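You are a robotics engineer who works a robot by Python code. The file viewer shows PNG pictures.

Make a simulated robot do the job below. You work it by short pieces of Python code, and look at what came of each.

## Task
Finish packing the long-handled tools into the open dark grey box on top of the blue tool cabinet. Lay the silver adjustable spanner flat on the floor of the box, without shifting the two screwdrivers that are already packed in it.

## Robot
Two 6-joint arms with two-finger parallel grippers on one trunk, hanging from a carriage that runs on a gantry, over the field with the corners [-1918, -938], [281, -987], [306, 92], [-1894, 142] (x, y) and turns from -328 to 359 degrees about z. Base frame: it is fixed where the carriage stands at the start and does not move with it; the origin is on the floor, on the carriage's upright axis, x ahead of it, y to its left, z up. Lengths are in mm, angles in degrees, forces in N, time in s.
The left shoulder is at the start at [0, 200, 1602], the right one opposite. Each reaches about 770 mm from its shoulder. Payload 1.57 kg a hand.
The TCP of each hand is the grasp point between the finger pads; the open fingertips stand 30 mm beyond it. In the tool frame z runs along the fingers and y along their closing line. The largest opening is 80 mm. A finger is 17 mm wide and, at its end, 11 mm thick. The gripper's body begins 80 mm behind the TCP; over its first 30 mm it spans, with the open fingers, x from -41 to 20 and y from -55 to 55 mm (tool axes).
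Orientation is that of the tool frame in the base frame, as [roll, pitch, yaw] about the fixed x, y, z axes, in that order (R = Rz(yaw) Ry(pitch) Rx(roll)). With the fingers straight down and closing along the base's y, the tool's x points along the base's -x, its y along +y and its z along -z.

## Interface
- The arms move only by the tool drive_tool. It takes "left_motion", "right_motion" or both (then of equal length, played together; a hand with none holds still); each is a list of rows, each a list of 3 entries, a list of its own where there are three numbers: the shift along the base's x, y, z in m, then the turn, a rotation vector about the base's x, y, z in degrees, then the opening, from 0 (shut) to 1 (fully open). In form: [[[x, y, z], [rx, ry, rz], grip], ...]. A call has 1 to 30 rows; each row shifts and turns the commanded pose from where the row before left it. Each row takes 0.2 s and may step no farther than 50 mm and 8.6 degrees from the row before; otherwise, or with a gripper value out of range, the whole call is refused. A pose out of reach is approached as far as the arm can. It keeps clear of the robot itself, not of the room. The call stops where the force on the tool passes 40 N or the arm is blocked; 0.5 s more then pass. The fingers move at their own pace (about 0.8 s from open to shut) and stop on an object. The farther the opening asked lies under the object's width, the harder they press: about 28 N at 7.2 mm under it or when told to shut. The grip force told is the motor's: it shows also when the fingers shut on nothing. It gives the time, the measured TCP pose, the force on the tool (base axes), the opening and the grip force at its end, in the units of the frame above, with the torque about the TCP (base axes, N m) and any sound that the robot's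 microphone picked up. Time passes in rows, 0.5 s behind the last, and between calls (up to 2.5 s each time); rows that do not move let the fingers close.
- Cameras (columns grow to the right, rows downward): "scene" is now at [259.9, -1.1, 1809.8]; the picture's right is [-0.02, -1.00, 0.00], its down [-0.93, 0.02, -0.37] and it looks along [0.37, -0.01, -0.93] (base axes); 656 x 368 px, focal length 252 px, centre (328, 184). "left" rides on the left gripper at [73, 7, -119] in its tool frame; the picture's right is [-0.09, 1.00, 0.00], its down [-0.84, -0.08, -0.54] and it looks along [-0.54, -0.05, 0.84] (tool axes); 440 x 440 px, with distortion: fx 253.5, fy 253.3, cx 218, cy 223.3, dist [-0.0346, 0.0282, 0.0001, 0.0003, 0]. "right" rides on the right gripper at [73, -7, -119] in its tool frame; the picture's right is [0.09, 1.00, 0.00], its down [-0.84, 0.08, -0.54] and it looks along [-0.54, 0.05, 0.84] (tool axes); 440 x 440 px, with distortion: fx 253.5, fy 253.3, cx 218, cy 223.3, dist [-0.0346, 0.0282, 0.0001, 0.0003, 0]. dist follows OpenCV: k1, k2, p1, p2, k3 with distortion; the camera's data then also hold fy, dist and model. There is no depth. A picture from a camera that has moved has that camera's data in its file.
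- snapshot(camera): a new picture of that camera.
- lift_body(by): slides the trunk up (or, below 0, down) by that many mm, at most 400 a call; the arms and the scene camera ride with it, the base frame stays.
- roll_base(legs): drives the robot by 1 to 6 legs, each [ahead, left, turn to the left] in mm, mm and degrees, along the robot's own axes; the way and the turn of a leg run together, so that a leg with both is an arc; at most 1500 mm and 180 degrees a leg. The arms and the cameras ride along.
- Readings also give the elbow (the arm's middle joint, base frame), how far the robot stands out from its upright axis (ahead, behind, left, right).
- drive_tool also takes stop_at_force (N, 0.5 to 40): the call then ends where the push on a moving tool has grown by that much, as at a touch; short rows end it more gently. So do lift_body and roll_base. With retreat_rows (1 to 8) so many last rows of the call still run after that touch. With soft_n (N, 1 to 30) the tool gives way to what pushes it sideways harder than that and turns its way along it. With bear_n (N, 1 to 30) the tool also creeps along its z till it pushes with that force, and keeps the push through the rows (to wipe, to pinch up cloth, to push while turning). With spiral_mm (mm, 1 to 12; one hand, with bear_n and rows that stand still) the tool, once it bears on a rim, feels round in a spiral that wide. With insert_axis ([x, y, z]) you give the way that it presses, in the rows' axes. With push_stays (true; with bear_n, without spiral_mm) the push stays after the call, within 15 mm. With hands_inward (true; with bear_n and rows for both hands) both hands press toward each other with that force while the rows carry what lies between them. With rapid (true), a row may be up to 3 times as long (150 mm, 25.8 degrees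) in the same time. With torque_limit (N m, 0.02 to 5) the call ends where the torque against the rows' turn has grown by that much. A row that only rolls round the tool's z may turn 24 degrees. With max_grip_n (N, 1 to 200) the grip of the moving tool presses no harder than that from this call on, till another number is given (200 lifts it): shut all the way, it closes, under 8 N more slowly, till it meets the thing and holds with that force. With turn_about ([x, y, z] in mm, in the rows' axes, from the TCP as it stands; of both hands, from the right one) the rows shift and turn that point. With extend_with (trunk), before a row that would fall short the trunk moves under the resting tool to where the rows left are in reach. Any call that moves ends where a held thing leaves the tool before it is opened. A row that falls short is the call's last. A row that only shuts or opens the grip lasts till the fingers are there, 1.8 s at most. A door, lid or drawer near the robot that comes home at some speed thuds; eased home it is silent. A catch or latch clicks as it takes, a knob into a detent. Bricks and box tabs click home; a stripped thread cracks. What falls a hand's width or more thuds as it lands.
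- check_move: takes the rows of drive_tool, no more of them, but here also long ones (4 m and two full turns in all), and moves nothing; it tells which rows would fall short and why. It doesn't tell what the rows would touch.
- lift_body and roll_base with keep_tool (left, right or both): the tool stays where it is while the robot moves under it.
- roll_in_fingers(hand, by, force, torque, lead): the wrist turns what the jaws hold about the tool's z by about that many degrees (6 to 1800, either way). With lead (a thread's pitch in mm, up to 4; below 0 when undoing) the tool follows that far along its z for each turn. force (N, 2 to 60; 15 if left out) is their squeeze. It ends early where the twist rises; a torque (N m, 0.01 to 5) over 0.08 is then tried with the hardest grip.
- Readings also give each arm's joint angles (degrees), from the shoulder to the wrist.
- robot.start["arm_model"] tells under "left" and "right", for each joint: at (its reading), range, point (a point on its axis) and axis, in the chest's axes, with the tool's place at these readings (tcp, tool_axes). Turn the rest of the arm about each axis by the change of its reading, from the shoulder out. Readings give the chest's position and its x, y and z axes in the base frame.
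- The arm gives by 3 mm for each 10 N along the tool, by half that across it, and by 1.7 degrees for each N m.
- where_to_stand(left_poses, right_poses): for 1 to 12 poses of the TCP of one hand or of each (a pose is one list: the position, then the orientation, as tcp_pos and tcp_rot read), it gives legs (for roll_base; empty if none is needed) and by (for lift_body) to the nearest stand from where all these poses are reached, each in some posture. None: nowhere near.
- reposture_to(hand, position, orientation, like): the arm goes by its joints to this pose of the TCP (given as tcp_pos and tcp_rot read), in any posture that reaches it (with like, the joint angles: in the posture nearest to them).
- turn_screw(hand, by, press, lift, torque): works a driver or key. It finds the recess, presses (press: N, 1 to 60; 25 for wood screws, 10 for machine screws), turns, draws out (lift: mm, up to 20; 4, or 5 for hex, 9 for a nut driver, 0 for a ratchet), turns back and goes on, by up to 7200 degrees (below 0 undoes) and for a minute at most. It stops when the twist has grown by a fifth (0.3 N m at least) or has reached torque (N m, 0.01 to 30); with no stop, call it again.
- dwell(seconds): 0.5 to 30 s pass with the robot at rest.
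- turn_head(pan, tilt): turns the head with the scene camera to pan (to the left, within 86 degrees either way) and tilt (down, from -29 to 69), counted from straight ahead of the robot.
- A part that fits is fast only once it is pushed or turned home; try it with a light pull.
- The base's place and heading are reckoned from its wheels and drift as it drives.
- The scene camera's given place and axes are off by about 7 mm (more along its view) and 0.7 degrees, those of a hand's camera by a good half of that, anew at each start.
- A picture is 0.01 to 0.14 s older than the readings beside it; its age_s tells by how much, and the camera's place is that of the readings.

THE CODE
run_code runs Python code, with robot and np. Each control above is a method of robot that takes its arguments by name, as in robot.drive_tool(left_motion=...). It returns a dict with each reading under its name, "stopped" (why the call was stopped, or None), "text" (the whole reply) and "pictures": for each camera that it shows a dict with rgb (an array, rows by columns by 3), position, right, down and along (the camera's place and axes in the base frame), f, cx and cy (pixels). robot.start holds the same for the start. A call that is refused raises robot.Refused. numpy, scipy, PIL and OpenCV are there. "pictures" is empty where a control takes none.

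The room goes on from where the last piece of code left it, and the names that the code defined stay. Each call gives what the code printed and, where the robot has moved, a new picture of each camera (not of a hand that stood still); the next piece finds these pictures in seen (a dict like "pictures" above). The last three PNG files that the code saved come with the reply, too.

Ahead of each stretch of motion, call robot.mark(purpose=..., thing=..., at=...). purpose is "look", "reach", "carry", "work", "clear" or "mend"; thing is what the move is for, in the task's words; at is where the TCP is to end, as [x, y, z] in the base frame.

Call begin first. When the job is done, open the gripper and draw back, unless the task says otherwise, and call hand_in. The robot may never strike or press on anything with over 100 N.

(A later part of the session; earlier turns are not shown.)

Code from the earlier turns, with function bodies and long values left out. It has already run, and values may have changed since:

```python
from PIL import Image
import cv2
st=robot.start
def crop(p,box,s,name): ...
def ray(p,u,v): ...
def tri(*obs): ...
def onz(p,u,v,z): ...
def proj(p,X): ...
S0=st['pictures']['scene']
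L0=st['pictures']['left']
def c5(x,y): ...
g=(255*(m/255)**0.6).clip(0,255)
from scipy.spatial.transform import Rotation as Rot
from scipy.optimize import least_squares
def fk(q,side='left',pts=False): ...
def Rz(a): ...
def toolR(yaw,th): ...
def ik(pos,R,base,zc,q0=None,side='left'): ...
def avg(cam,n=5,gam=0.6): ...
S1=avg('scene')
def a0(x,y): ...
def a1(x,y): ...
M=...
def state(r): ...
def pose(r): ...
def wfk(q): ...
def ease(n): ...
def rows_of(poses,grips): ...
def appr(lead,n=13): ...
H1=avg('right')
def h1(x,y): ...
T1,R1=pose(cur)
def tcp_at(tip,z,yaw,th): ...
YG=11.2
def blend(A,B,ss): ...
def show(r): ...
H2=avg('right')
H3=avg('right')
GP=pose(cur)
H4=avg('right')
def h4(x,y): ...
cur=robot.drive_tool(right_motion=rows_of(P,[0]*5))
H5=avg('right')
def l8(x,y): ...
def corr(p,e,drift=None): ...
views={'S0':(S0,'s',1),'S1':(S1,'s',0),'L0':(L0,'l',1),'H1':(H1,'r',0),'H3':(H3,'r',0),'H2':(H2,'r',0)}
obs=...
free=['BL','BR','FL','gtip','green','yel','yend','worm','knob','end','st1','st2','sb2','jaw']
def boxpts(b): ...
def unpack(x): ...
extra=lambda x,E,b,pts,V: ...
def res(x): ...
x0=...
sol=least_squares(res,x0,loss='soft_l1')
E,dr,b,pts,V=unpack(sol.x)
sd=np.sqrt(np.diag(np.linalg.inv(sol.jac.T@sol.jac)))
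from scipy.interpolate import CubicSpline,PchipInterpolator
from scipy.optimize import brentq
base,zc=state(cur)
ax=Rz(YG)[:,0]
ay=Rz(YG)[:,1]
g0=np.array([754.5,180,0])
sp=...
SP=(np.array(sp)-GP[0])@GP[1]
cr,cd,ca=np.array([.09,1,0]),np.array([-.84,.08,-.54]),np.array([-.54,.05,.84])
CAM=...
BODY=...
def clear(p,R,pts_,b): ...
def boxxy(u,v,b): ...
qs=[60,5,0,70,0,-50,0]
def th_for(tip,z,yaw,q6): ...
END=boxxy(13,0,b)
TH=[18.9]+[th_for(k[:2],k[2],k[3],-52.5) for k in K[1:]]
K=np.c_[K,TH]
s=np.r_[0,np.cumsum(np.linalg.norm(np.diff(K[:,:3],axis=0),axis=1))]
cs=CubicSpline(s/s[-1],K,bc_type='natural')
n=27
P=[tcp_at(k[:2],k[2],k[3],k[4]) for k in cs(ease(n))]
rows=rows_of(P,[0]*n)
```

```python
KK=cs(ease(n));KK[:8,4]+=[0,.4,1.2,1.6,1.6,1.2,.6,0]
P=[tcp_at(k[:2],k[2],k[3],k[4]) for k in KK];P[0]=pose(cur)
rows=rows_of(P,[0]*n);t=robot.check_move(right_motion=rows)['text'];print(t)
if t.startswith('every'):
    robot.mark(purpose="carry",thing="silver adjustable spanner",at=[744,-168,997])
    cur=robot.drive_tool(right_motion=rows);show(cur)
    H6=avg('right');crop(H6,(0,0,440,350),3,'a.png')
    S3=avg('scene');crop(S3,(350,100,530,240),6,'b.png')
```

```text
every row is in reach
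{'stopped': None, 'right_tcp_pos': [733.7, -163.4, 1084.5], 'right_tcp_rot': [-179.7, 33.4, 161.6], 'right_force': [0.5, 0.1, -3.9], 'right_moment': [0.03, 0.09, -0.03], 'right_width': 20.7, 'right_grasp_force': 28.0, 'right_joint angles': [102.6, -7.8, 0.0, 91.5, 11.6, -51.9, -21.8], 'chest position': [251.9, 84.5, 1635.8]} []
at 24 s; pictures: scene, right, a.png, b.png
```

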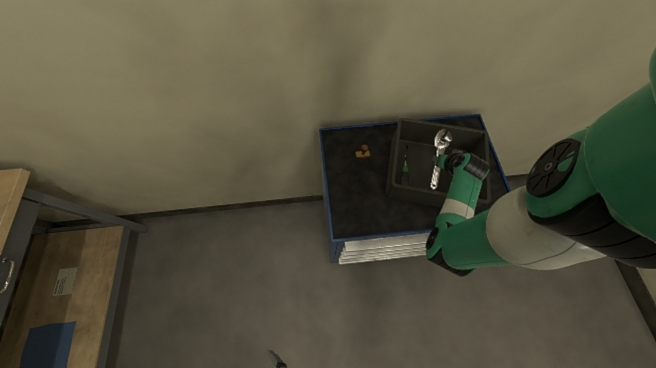

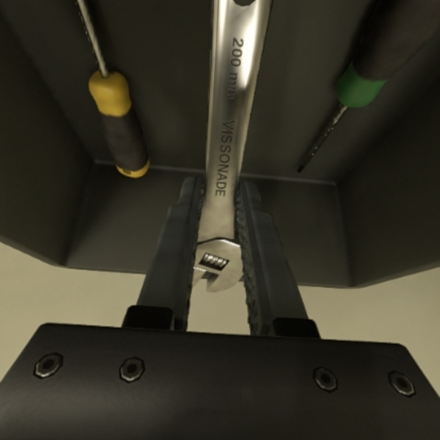

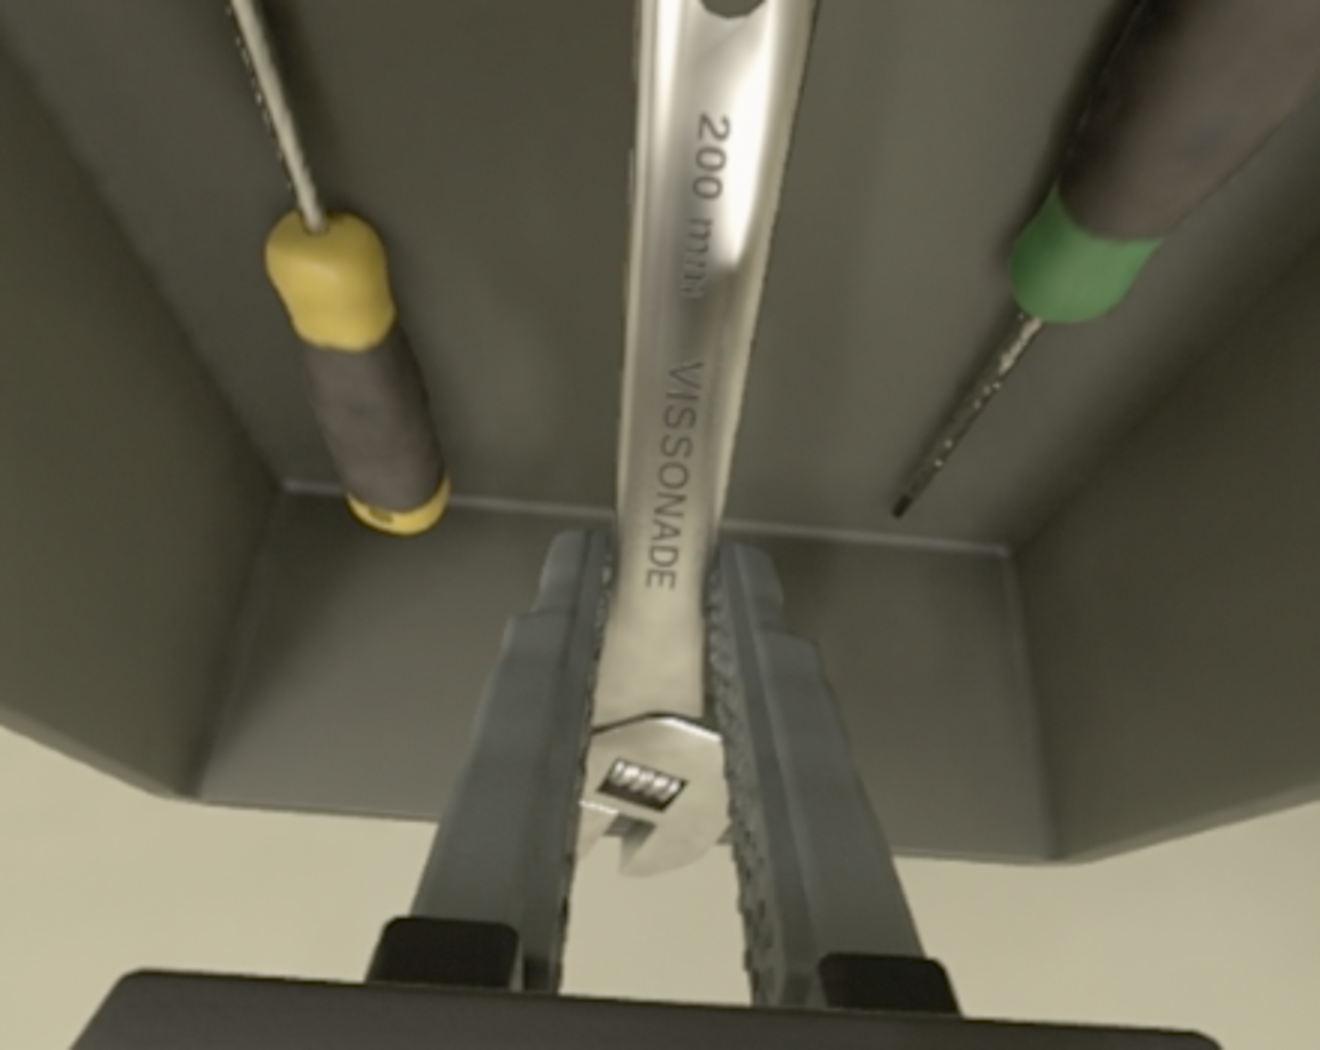

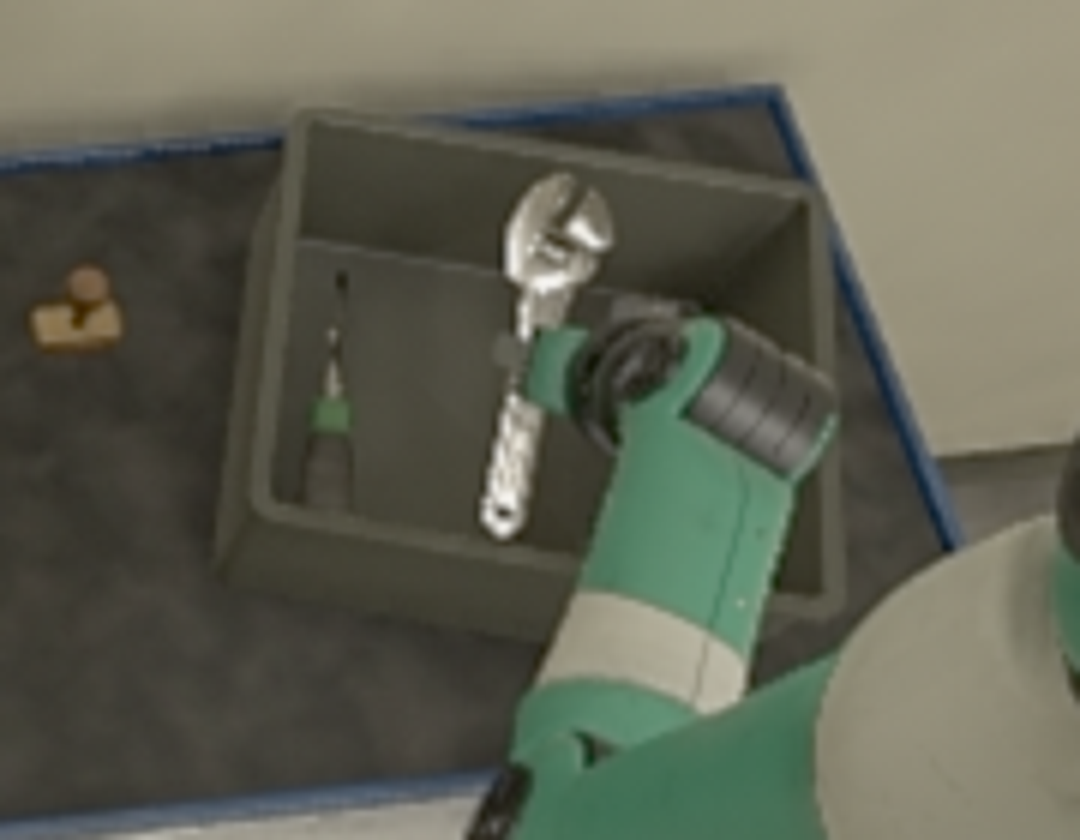

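```python
def h6(x,y): return (x/3-.5,y/3-.5)
def a3(x,y): return (350+x/6-.5,100+y/6-.5)
views['H6']=(H6,'r',0);views['S3']=(S3,'s',0)
obs+=[('H6','floorFR',h6(281,485),1),('H6','floorFL',h6(1012,550),1),('H6','rimFR',h6(190,796),1),('H6','rimFL',h6(1061,860),1),('H6','gtip',h6(897,513),.7),('S3','rimNR',a3(832,606),.4)]
T6,R6=pose(cur)
mv=lambda X:R6@(GP[1].T@(X-GP[0]))+T6
extra=lambda x,E,b,pts,V:list((proj(V['S3'],mv(pts['end']))[0]-a3(501,540))/.4)+list((proj(V['S3'],mv(pts['jaw']))[0]-a3(571,174))/.5)
sol=least_squares(res,sol.x,loss='soft_l1');E,dr,b,pts,V=unpack(sol.x)
sd=np.sqrt(np.diag(np.linalg.inv(sol.jac.T@sol.jac)))
print(E,dr,'\nbox',b,sd[21:29],np.sqrt(np.mean(sol.fun**2)),sol.fun[-4:])
print('jaw,end',(pts['jaw']-g0)@ax,(pts['end']-g0)@ax)
for k in('green','gtip','yel','yend'): print(k,(pts[k]-[b[0],b[1],0])@Rz(b[2]))
# overlay of the housing model on the start picture
im=Image.fromarray(g.astype(np.uint8)).crop((340,225,400,295)).resize((720,840),Image.BICUBIC);im=np.array(im)
W=np.r_[CAM,BODY[:12]]@toolR(0,0).T+st['right_tcp_pos']
for u in (proj(corr(S0,E['s']),W)+.5-[340,225])*12: cv2.circle(im,tuple(int(v) for v in u),1,(255,0,0),-1)
Image.fromarray(im).save('a.png')
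for u in (13,15):
 for z in (1085,1060,1040,1025,1012,1004,998):
    tip=boxxy(u,0,b)
    try: th=max(11.1,th_for(tip,z,b[2],-53.5))
    except Exception: th=11.1
    p,R=tcp_at(tip,z,b[2],th);print(u,z,round(th,1),clear(p,R,SP,b),clear(p,R,CAM,b),clear(p,R,BODY,b),(SP@R.T+p)[:,2].min().round())
```

```text
{'s': array([-0.9, -1.7,  2.5,  0.5, -0.4, -0.2]), 'l': array([-2. , -0.5,  2.9,  0.1, -0.1, -0. ]), 'r': array([-1.2,  0.4,  7.1, -0.3, -0.3, -0. ])} [0.1 0.1 0.1] 
box [ 738.7 -163.8  -18.4  122.2  142.5 1088.7  967.4    6. ] [1.9 1.4 0.2 1.7 1.5 1.3 2.1 1.6] 0.6082094447321879 [-1.6  0.6  0.8  0.1]
jaw,end 101.29784630897682 -112.56839287252562
green [-11.8  90.7 983.7]
gtip [102.7  89.2 969.5]
yel [ 14.6 -88.  982.8]
yend [100.5 -89.5 987.4]
13 1085 32.5 16.0 37.2 80.6 1015.0
13 1060 28.0 12.9 23.0 74.8 998.0
13 1040 23.8 11.4 12.4 75.5 985.0
13 1025 20.1 10.6 5.9 76.6 977.0
13 1012 16.2 10.1 6.5 81.2 971.0
13 1004 12.8 10.0 10.5 87.2 969.0
13 998 11.1 10.1 11.4 87.5 966.0
15 1085 32.5 14.1 37.3 82.2 1015.0
15 1060 27.9 10.9 23.1 76.7 998.0
15 1040 23.7 9.4 12.5 77.4 985.0
15 1025 20.0 8.5 7.0 78.6 977.0
15 1012 16.0 8.0 8.6 83.7 971.0
15 1004 12.5 8.0 12.9 87.5 970.0
15 998 11.1 8.1 12.9 87.5 966.0
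at 24 s; pictures: a.png
```

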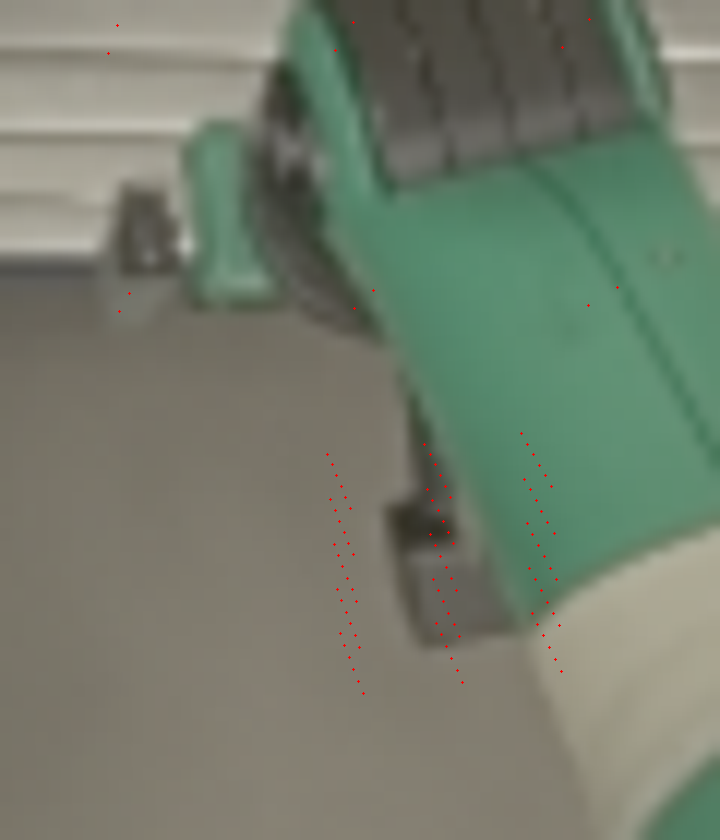

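```python
tip=boxxy(10.5,0,b)
zs=np.r_[1082,np.linspace(1077.5,1010,15),1006.5,1003.7,1001.7,np.arange(1000,990,-1.2)]
fth=lambda z:np.interp(z,[1000,1004,1012,1025,1040,1060,1085],[11.2,13,16.4,20.3,24,28.4,33.4])
T,R=pose(cur);t0=(T+R@[0,0,27])[:2]
P=[pose(cur)]+[tcp_at(t0+(tip-t0)*min(1,(1084.5-z)/25),z,b[2],fth(z)) for z in zs]
rows=rows_of(P,[0]*30);t=robot.check_move(right_motion=rows)['text'];print(len(rows),t,P[-1][0])
if t.startswith('every'):
    robot.mark(purpose="carry",thing="silver adjustable spanner",at=[744,-165,997])
    cur=robot.drive_tool(right_motion=rows,stop_at_force=3.5);show(cur)
    H7=avg('right');crop(H7,(0,0,440,350),3,'a.png')
    S4=avg('scene');crop(S4,(350,100,530,240),6,'b.png')
```

```text
28 every row is in reach [ 743.7 -165.4  990.4]
{'stopped': "stopped in row 24 (right hand): the force on the tool changed by as much as was asked; the commanded pose now lies on the row's line, as far along as the tool got", 'right_tcp_pos': [742.3, -164.7, 998.5], 'right_tcp_rot': [179.9, 11.2, 161.6], 'right_force': [0.2, 0.3, -2.8], 'right_moment': [0.02, 0.07, -0.01], 'right_width': 20.7, 'right_grasp_force': 28.0, 'right_joint angles': [98.0, 15.4, 0.0, 48.4, 3.3, -53.0, -14.3], 'chest position': [251.9, 84.5, 1635.7]} []
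at 30 s; pictures: scene, right, a.png, b.png
```

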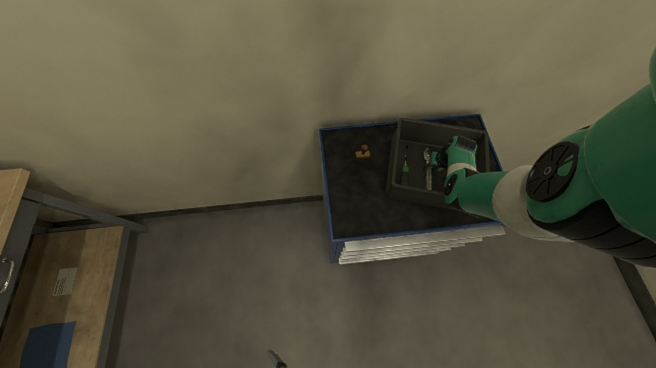

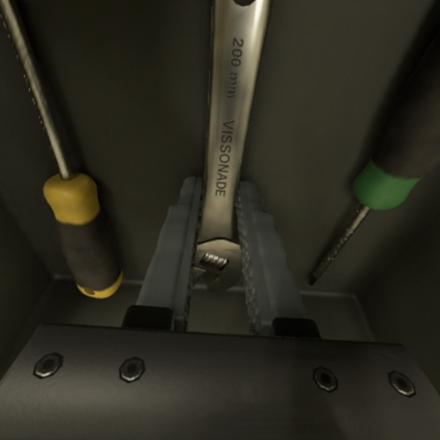

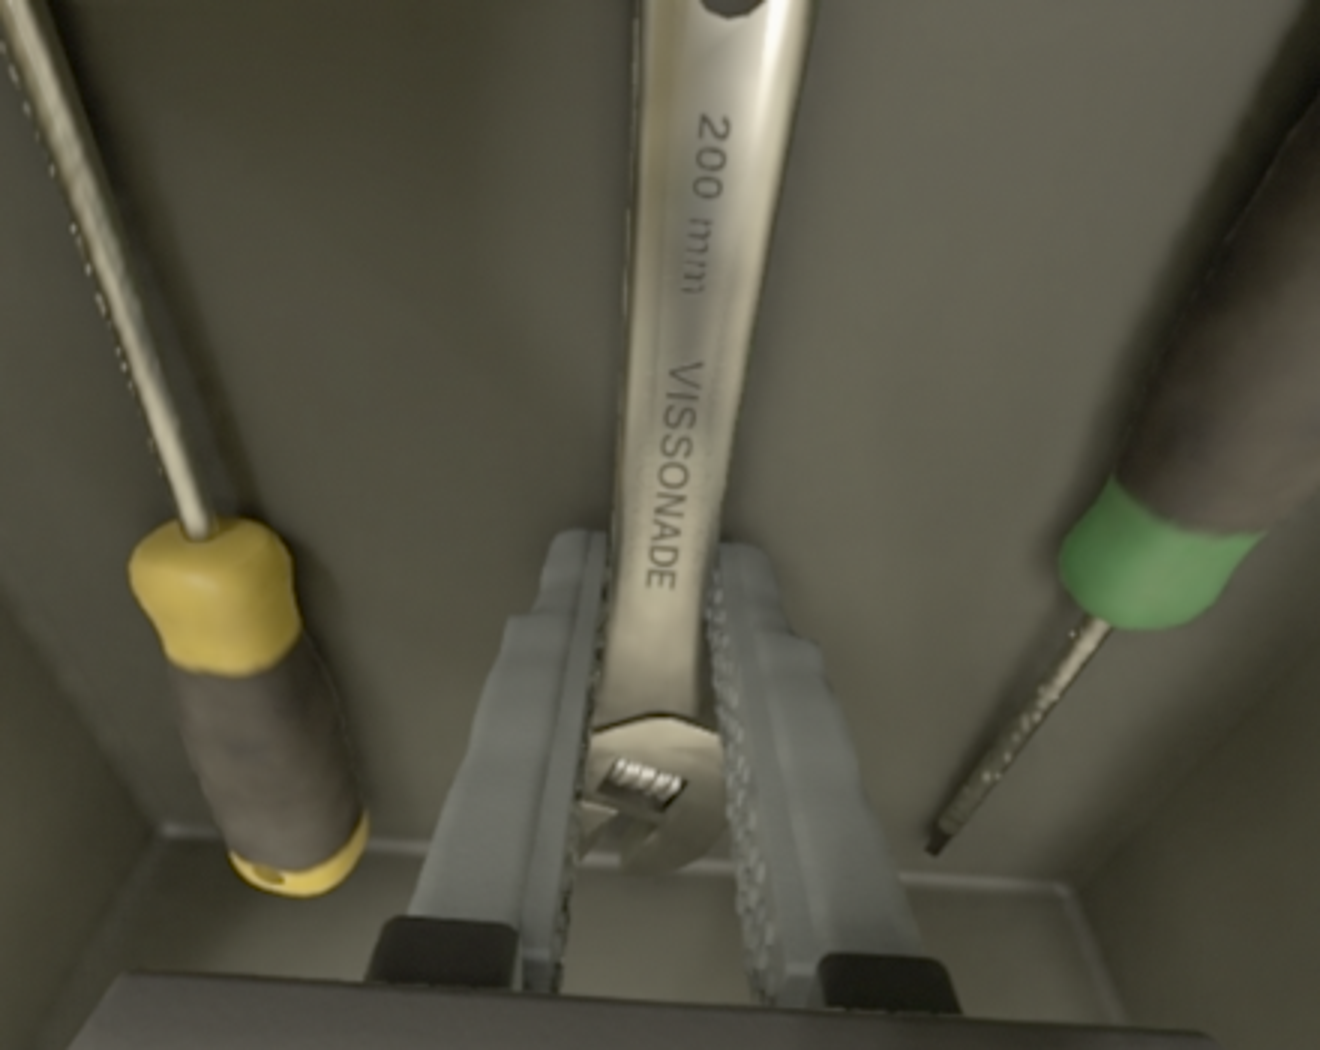

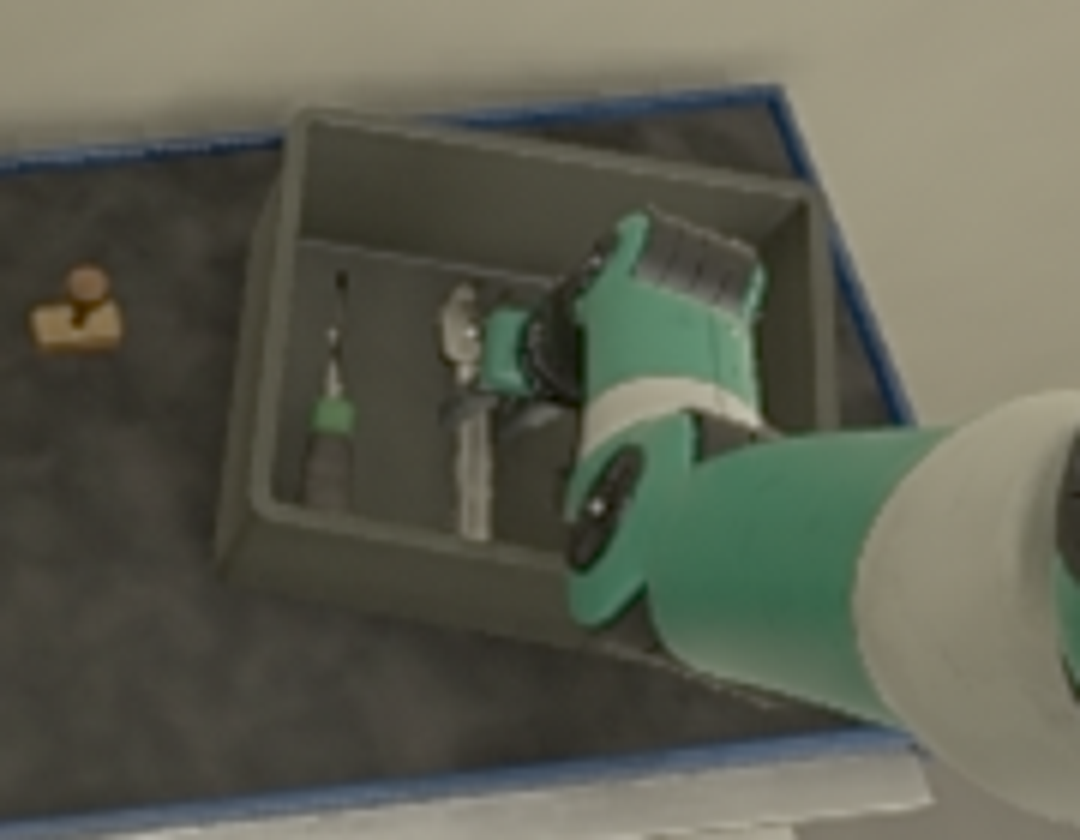

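```python
robot.mark(purpose="clear",thing="silver adjustable spanner",at=[692,-138,1195])
cur=robot.drive_tool(right_motion=[[[0,0,-0.001],[0,0,0],0],[[0,0,0],[0,0,0],.55]]);show(cur)
H8=avg('right');crop(H8,(0,0,440,350),3,'a.png')
print((proj(corr(H8,E['r']),np.array([pts[k] for k in('gtip','green','yel','yend','floorFL','floorFR')]))+.5)*3)
```

```text
{'stopped': None, 'right_tcp_pos': [743.1, -164.6, 996.2], 'right_tcp_rot': [179.9, 11.2, 161.6], 'right_force': [0.4, -0.1, 0.0], 'right_moment': [0.02, -0.01, 0.01], 'right_width': 44.5, 'right_grasp_force': 0.1, 'right_joint angles': [97.9, 15.8, 0.0, 47.4, 3.3, -52.4, -14.2], 'chest position': [252.0, 84.5, 1635.8]} []
[[ 933.3  849.6]
 [1178.1  566.9]
 [ 205.4  600.8]
 [ 297.2  861.5]
 [1072.4  887.1]
 [ 161.1  831. ]]
at 30 s; pictures: scene, right, a.png
```

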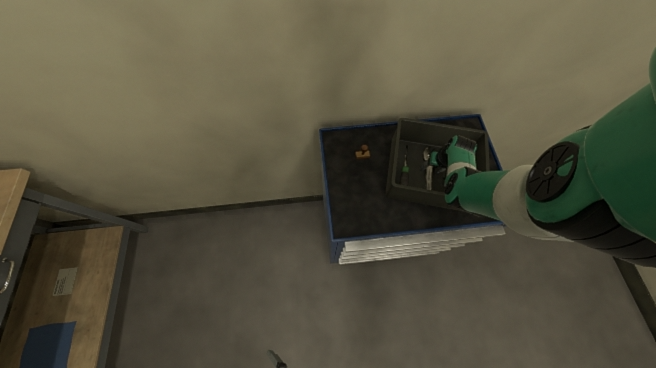

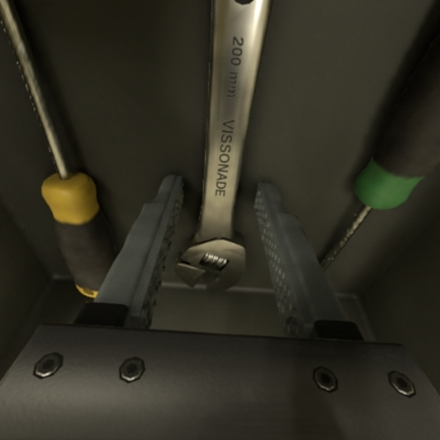

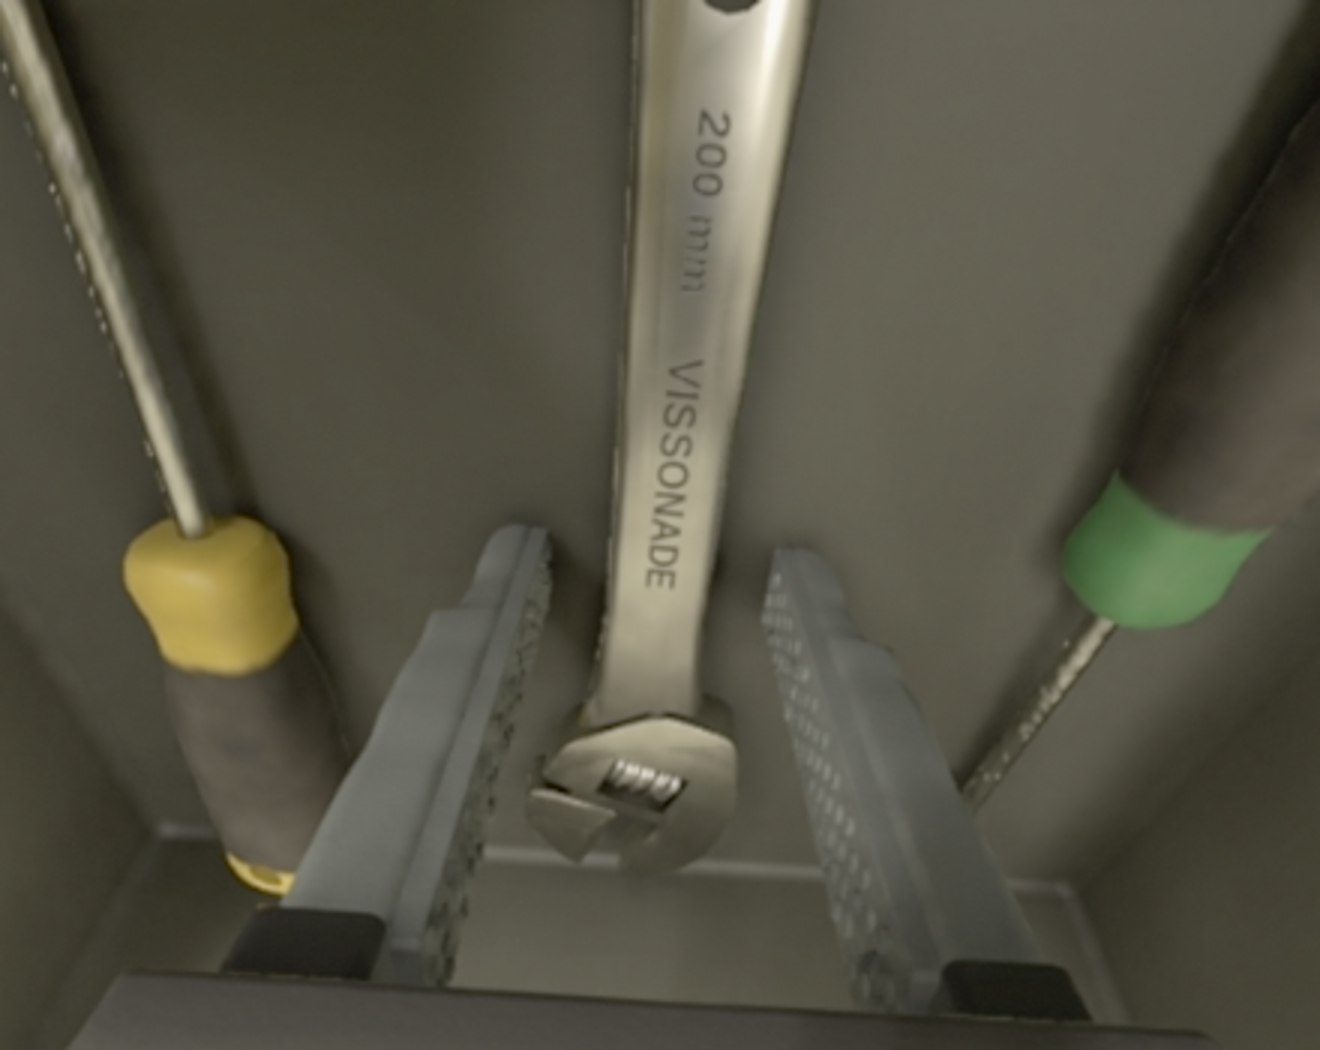

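```python
Kz=[996.2,1004,1012,1025,1040,1060,1085,1130,1170,1195]
Ku=[10,11,14,20,23,22,17,3,-14,-27]
Kv=[0,0,0,0,0,0,0,3,9,14]
Kt=[11.2,13,16,19.8,23.8,28.4,33.6,41,47,50.5]
fi=PchipInterpolator(Kz,np.c_[Ku,Kv,Kt]);n=15
zs=996.2+(1195-996.2)*ease(n)
P=[tcp_at(boxxy(u,v,b),z,b[2],th) for z,(u,v,th) in zip(zs,fi(zs))];P[0]=pose(cur)
cl=[clear(p,R,CAM,b) for p,R in P];Q=np.array([ik(p,R,base,zc,[98,5,0,70,0,-50,0],'right')[0] for p,R in P])
print(cl,Q[:,0],Q[:,5],P[-1][0])
rows=rows_of(P,np.interp(zs[1:],[1060,1170],[.55,1]));t=robot.check_move(right_motion=rows)['text'];print(t)
if t.startswith('every') and min(cl)>5 and Q[:,0].max()<106.5:
    robot.mark(purpose="clear",thing="silver adjustable spanner",at=P[-1][0].round().tolist())
    cur=robot.drive_tool(right_motion=rows);show(cur)
    S5=avg('scene');crop(S5,(310,100,510,250),6,'b.png')
```

```text
[7.4, 8.2, 8.3, 8.6, 12.1, 16.3, 25.0, 35.1, 47.2, 60.8, 74.3, 87.2, 98.6, 107.7, 113.8, 115.9] [ 97.8  97.9  98.2  98.7  99.2 100.  101.1 102.4 103.5 104.6 105.7 106.7
 107.6 108.3 108.8 109. ] [-52.1 -52.7 -53.8 -53.5 -53.2 -52.9 -52.5 -51.9 -51.7 -51.6 -51.2 -50.8
 -50.4 -50.  -49.8 -49.7] [ 697.7 -135.4 1195. ]
right hand would fall short: row 13 (row 13: joint 1 at its end (1 is at the shoulder); short by 7.0 mm and 1.0 degrees; no clear posture reaches the last pose from here; it does with the tool turned by [-9.0, 3.0, -12.0] degrees about the base axes; with extend_with the robot looks for a place from which the rows are in reach)
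at 30 s; pictures: scene
```

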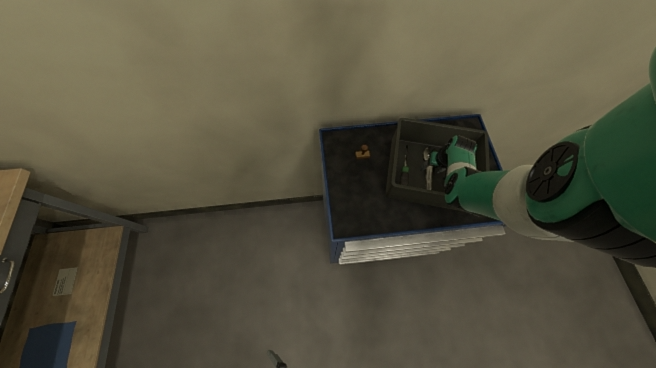

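```python
P=[tcp_at(boxxy(u,v,b),z,b[2]+np.interp(z,[1070,1195],[0,-8]),th) for z,(u,v,th) in zip(zs,fi(zs))];P[0]=pose(cur)
cl=[clear(p,R,CAM,b) for p,R in P];Q=np.array([ik(p,R,base,zc,[98,5,0,70,0,-50,0],'right')[0] for p,R in P])
print(cl,Q[:,0],Q[:,5],P[-1][0])
rows=rows_of(P,np.interp(zs[1:],[1060,1170],[.55,1]));t=robot.check_move(right_motion=rows)['text'];print(t)
if t.startswith('every') and min(cl)>5 and Q[:,0].max()<106.5:
    robot.mark(purpose="clear",thing="silver adjustable spanner",at=P[-1][0].round().tolist())
    cur=robot.drive_tool(right_motion=rows);show(cur)
    S5=avg('scene');crop(S5,(310,100,510,250),6,'b.png')
    H9=avg('right');crop(H9,(0,0,440,220),3,'a.png')
    print((proj(corr(H9,E['r']),np.array([pts[k] for k in('gtip','yend','floorFL','floorFR')]))+.5)*3)
```

```text
[7.4, 8.2, 8.3, 8.6, 12.1, 16.3, 25.0, 35.1, 47.1, 60.5, 73.8, 86.5, 97.6, 106.5, 112.4, 114.5] [ 97.8  97.9  98.2  98.7  99.2 100.  101.1 101.8 102.  101.8 101.3 100.4
  99.4  98.3  97.5  97.1] [-52.1 -52.7 -53.8 -53.5 -53.2 -52.9 -52.5 -51.6 -50.9 -50.  -48.9 -47.6
 -46.3 -45.2 -44.5 -44.2] [ 698.8 -132.7 1195. ]
every row is in reach
{'stopped': None, 'right_tcp_pos': [698.8, -133.5, 1196.7], 'right_tcp_rot': [-179.5, 50.4, 154.0], 'right_force': [0.2, 0.2, -0.3], 'right_moment': [0.01, -0.01, -0.02], 'right_width': 80.0, 'right_grasp_force': 0.0, 'right_joint angles': [97.0, -27.9, 0.0, 123.0, 3.7, -44.8, -5.2], 'chest position': [252.0, 84.5, 1635.8]} []
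[[ 918.   155.1]
 [ 476.3  188.7]
 [1036.9  188.4]
 [ 382.8  183.9]]
at 34 s; pictures: scene, right, b.png, a.png
```

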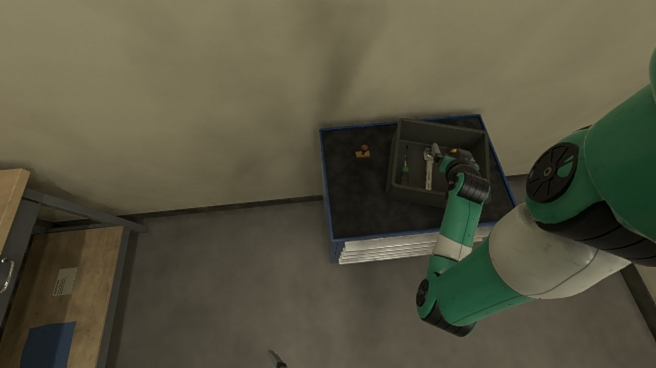

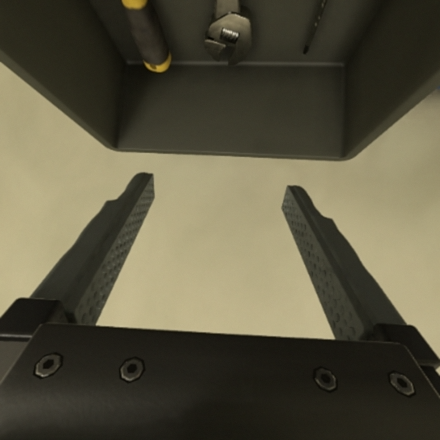

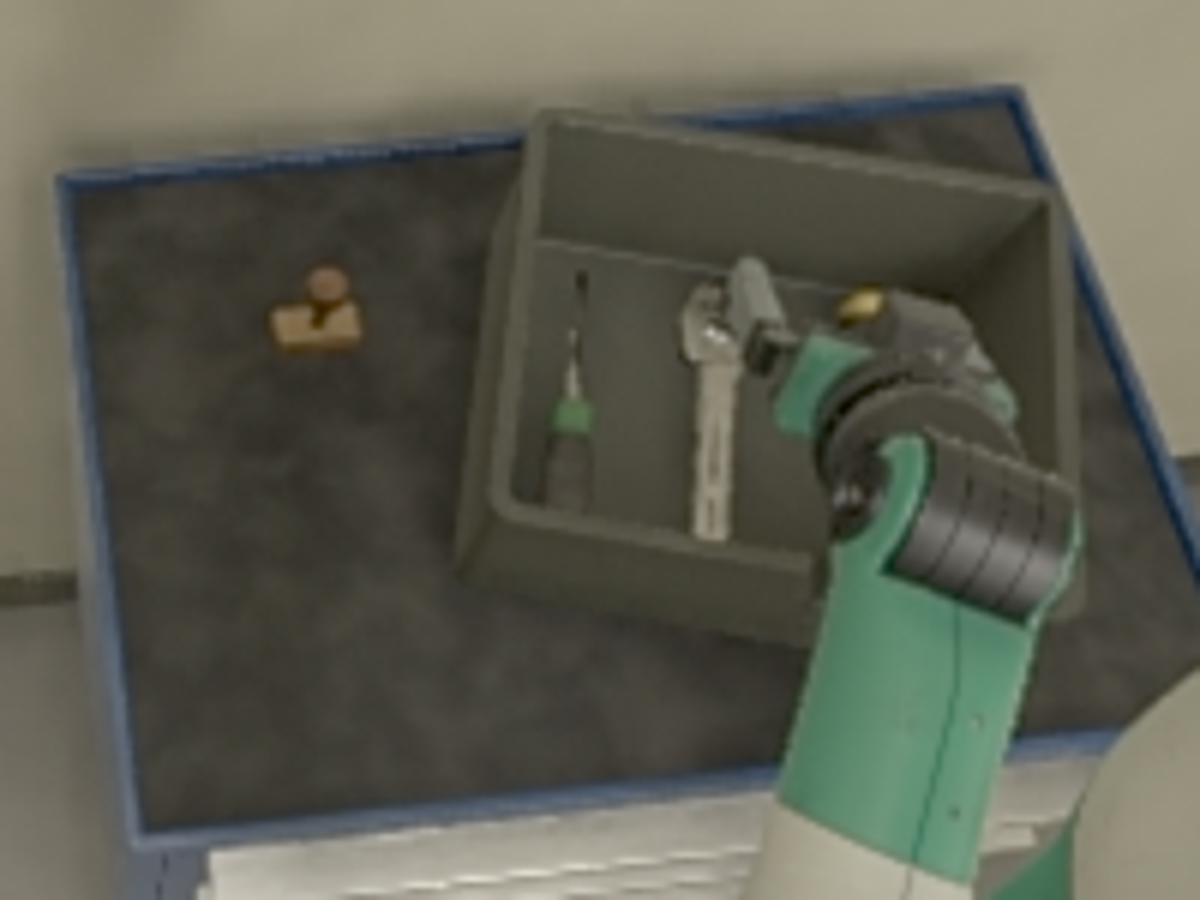

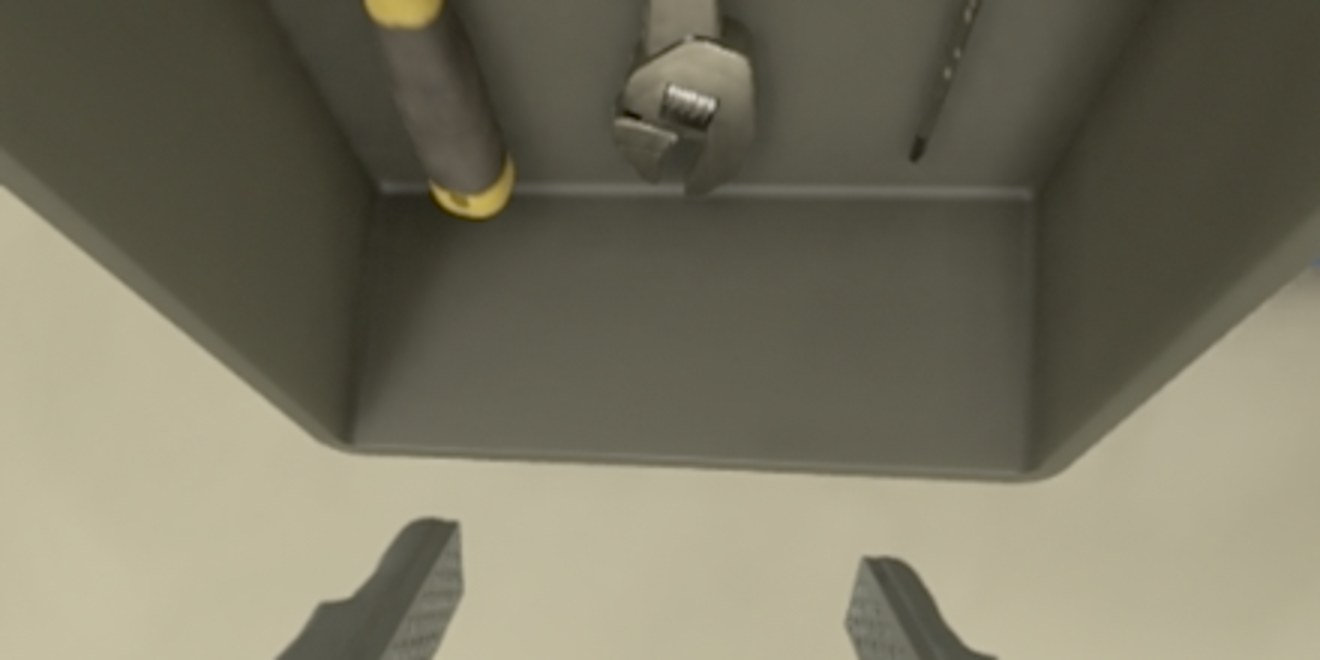

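Request:
hand_in()

```text
Handed in.
```

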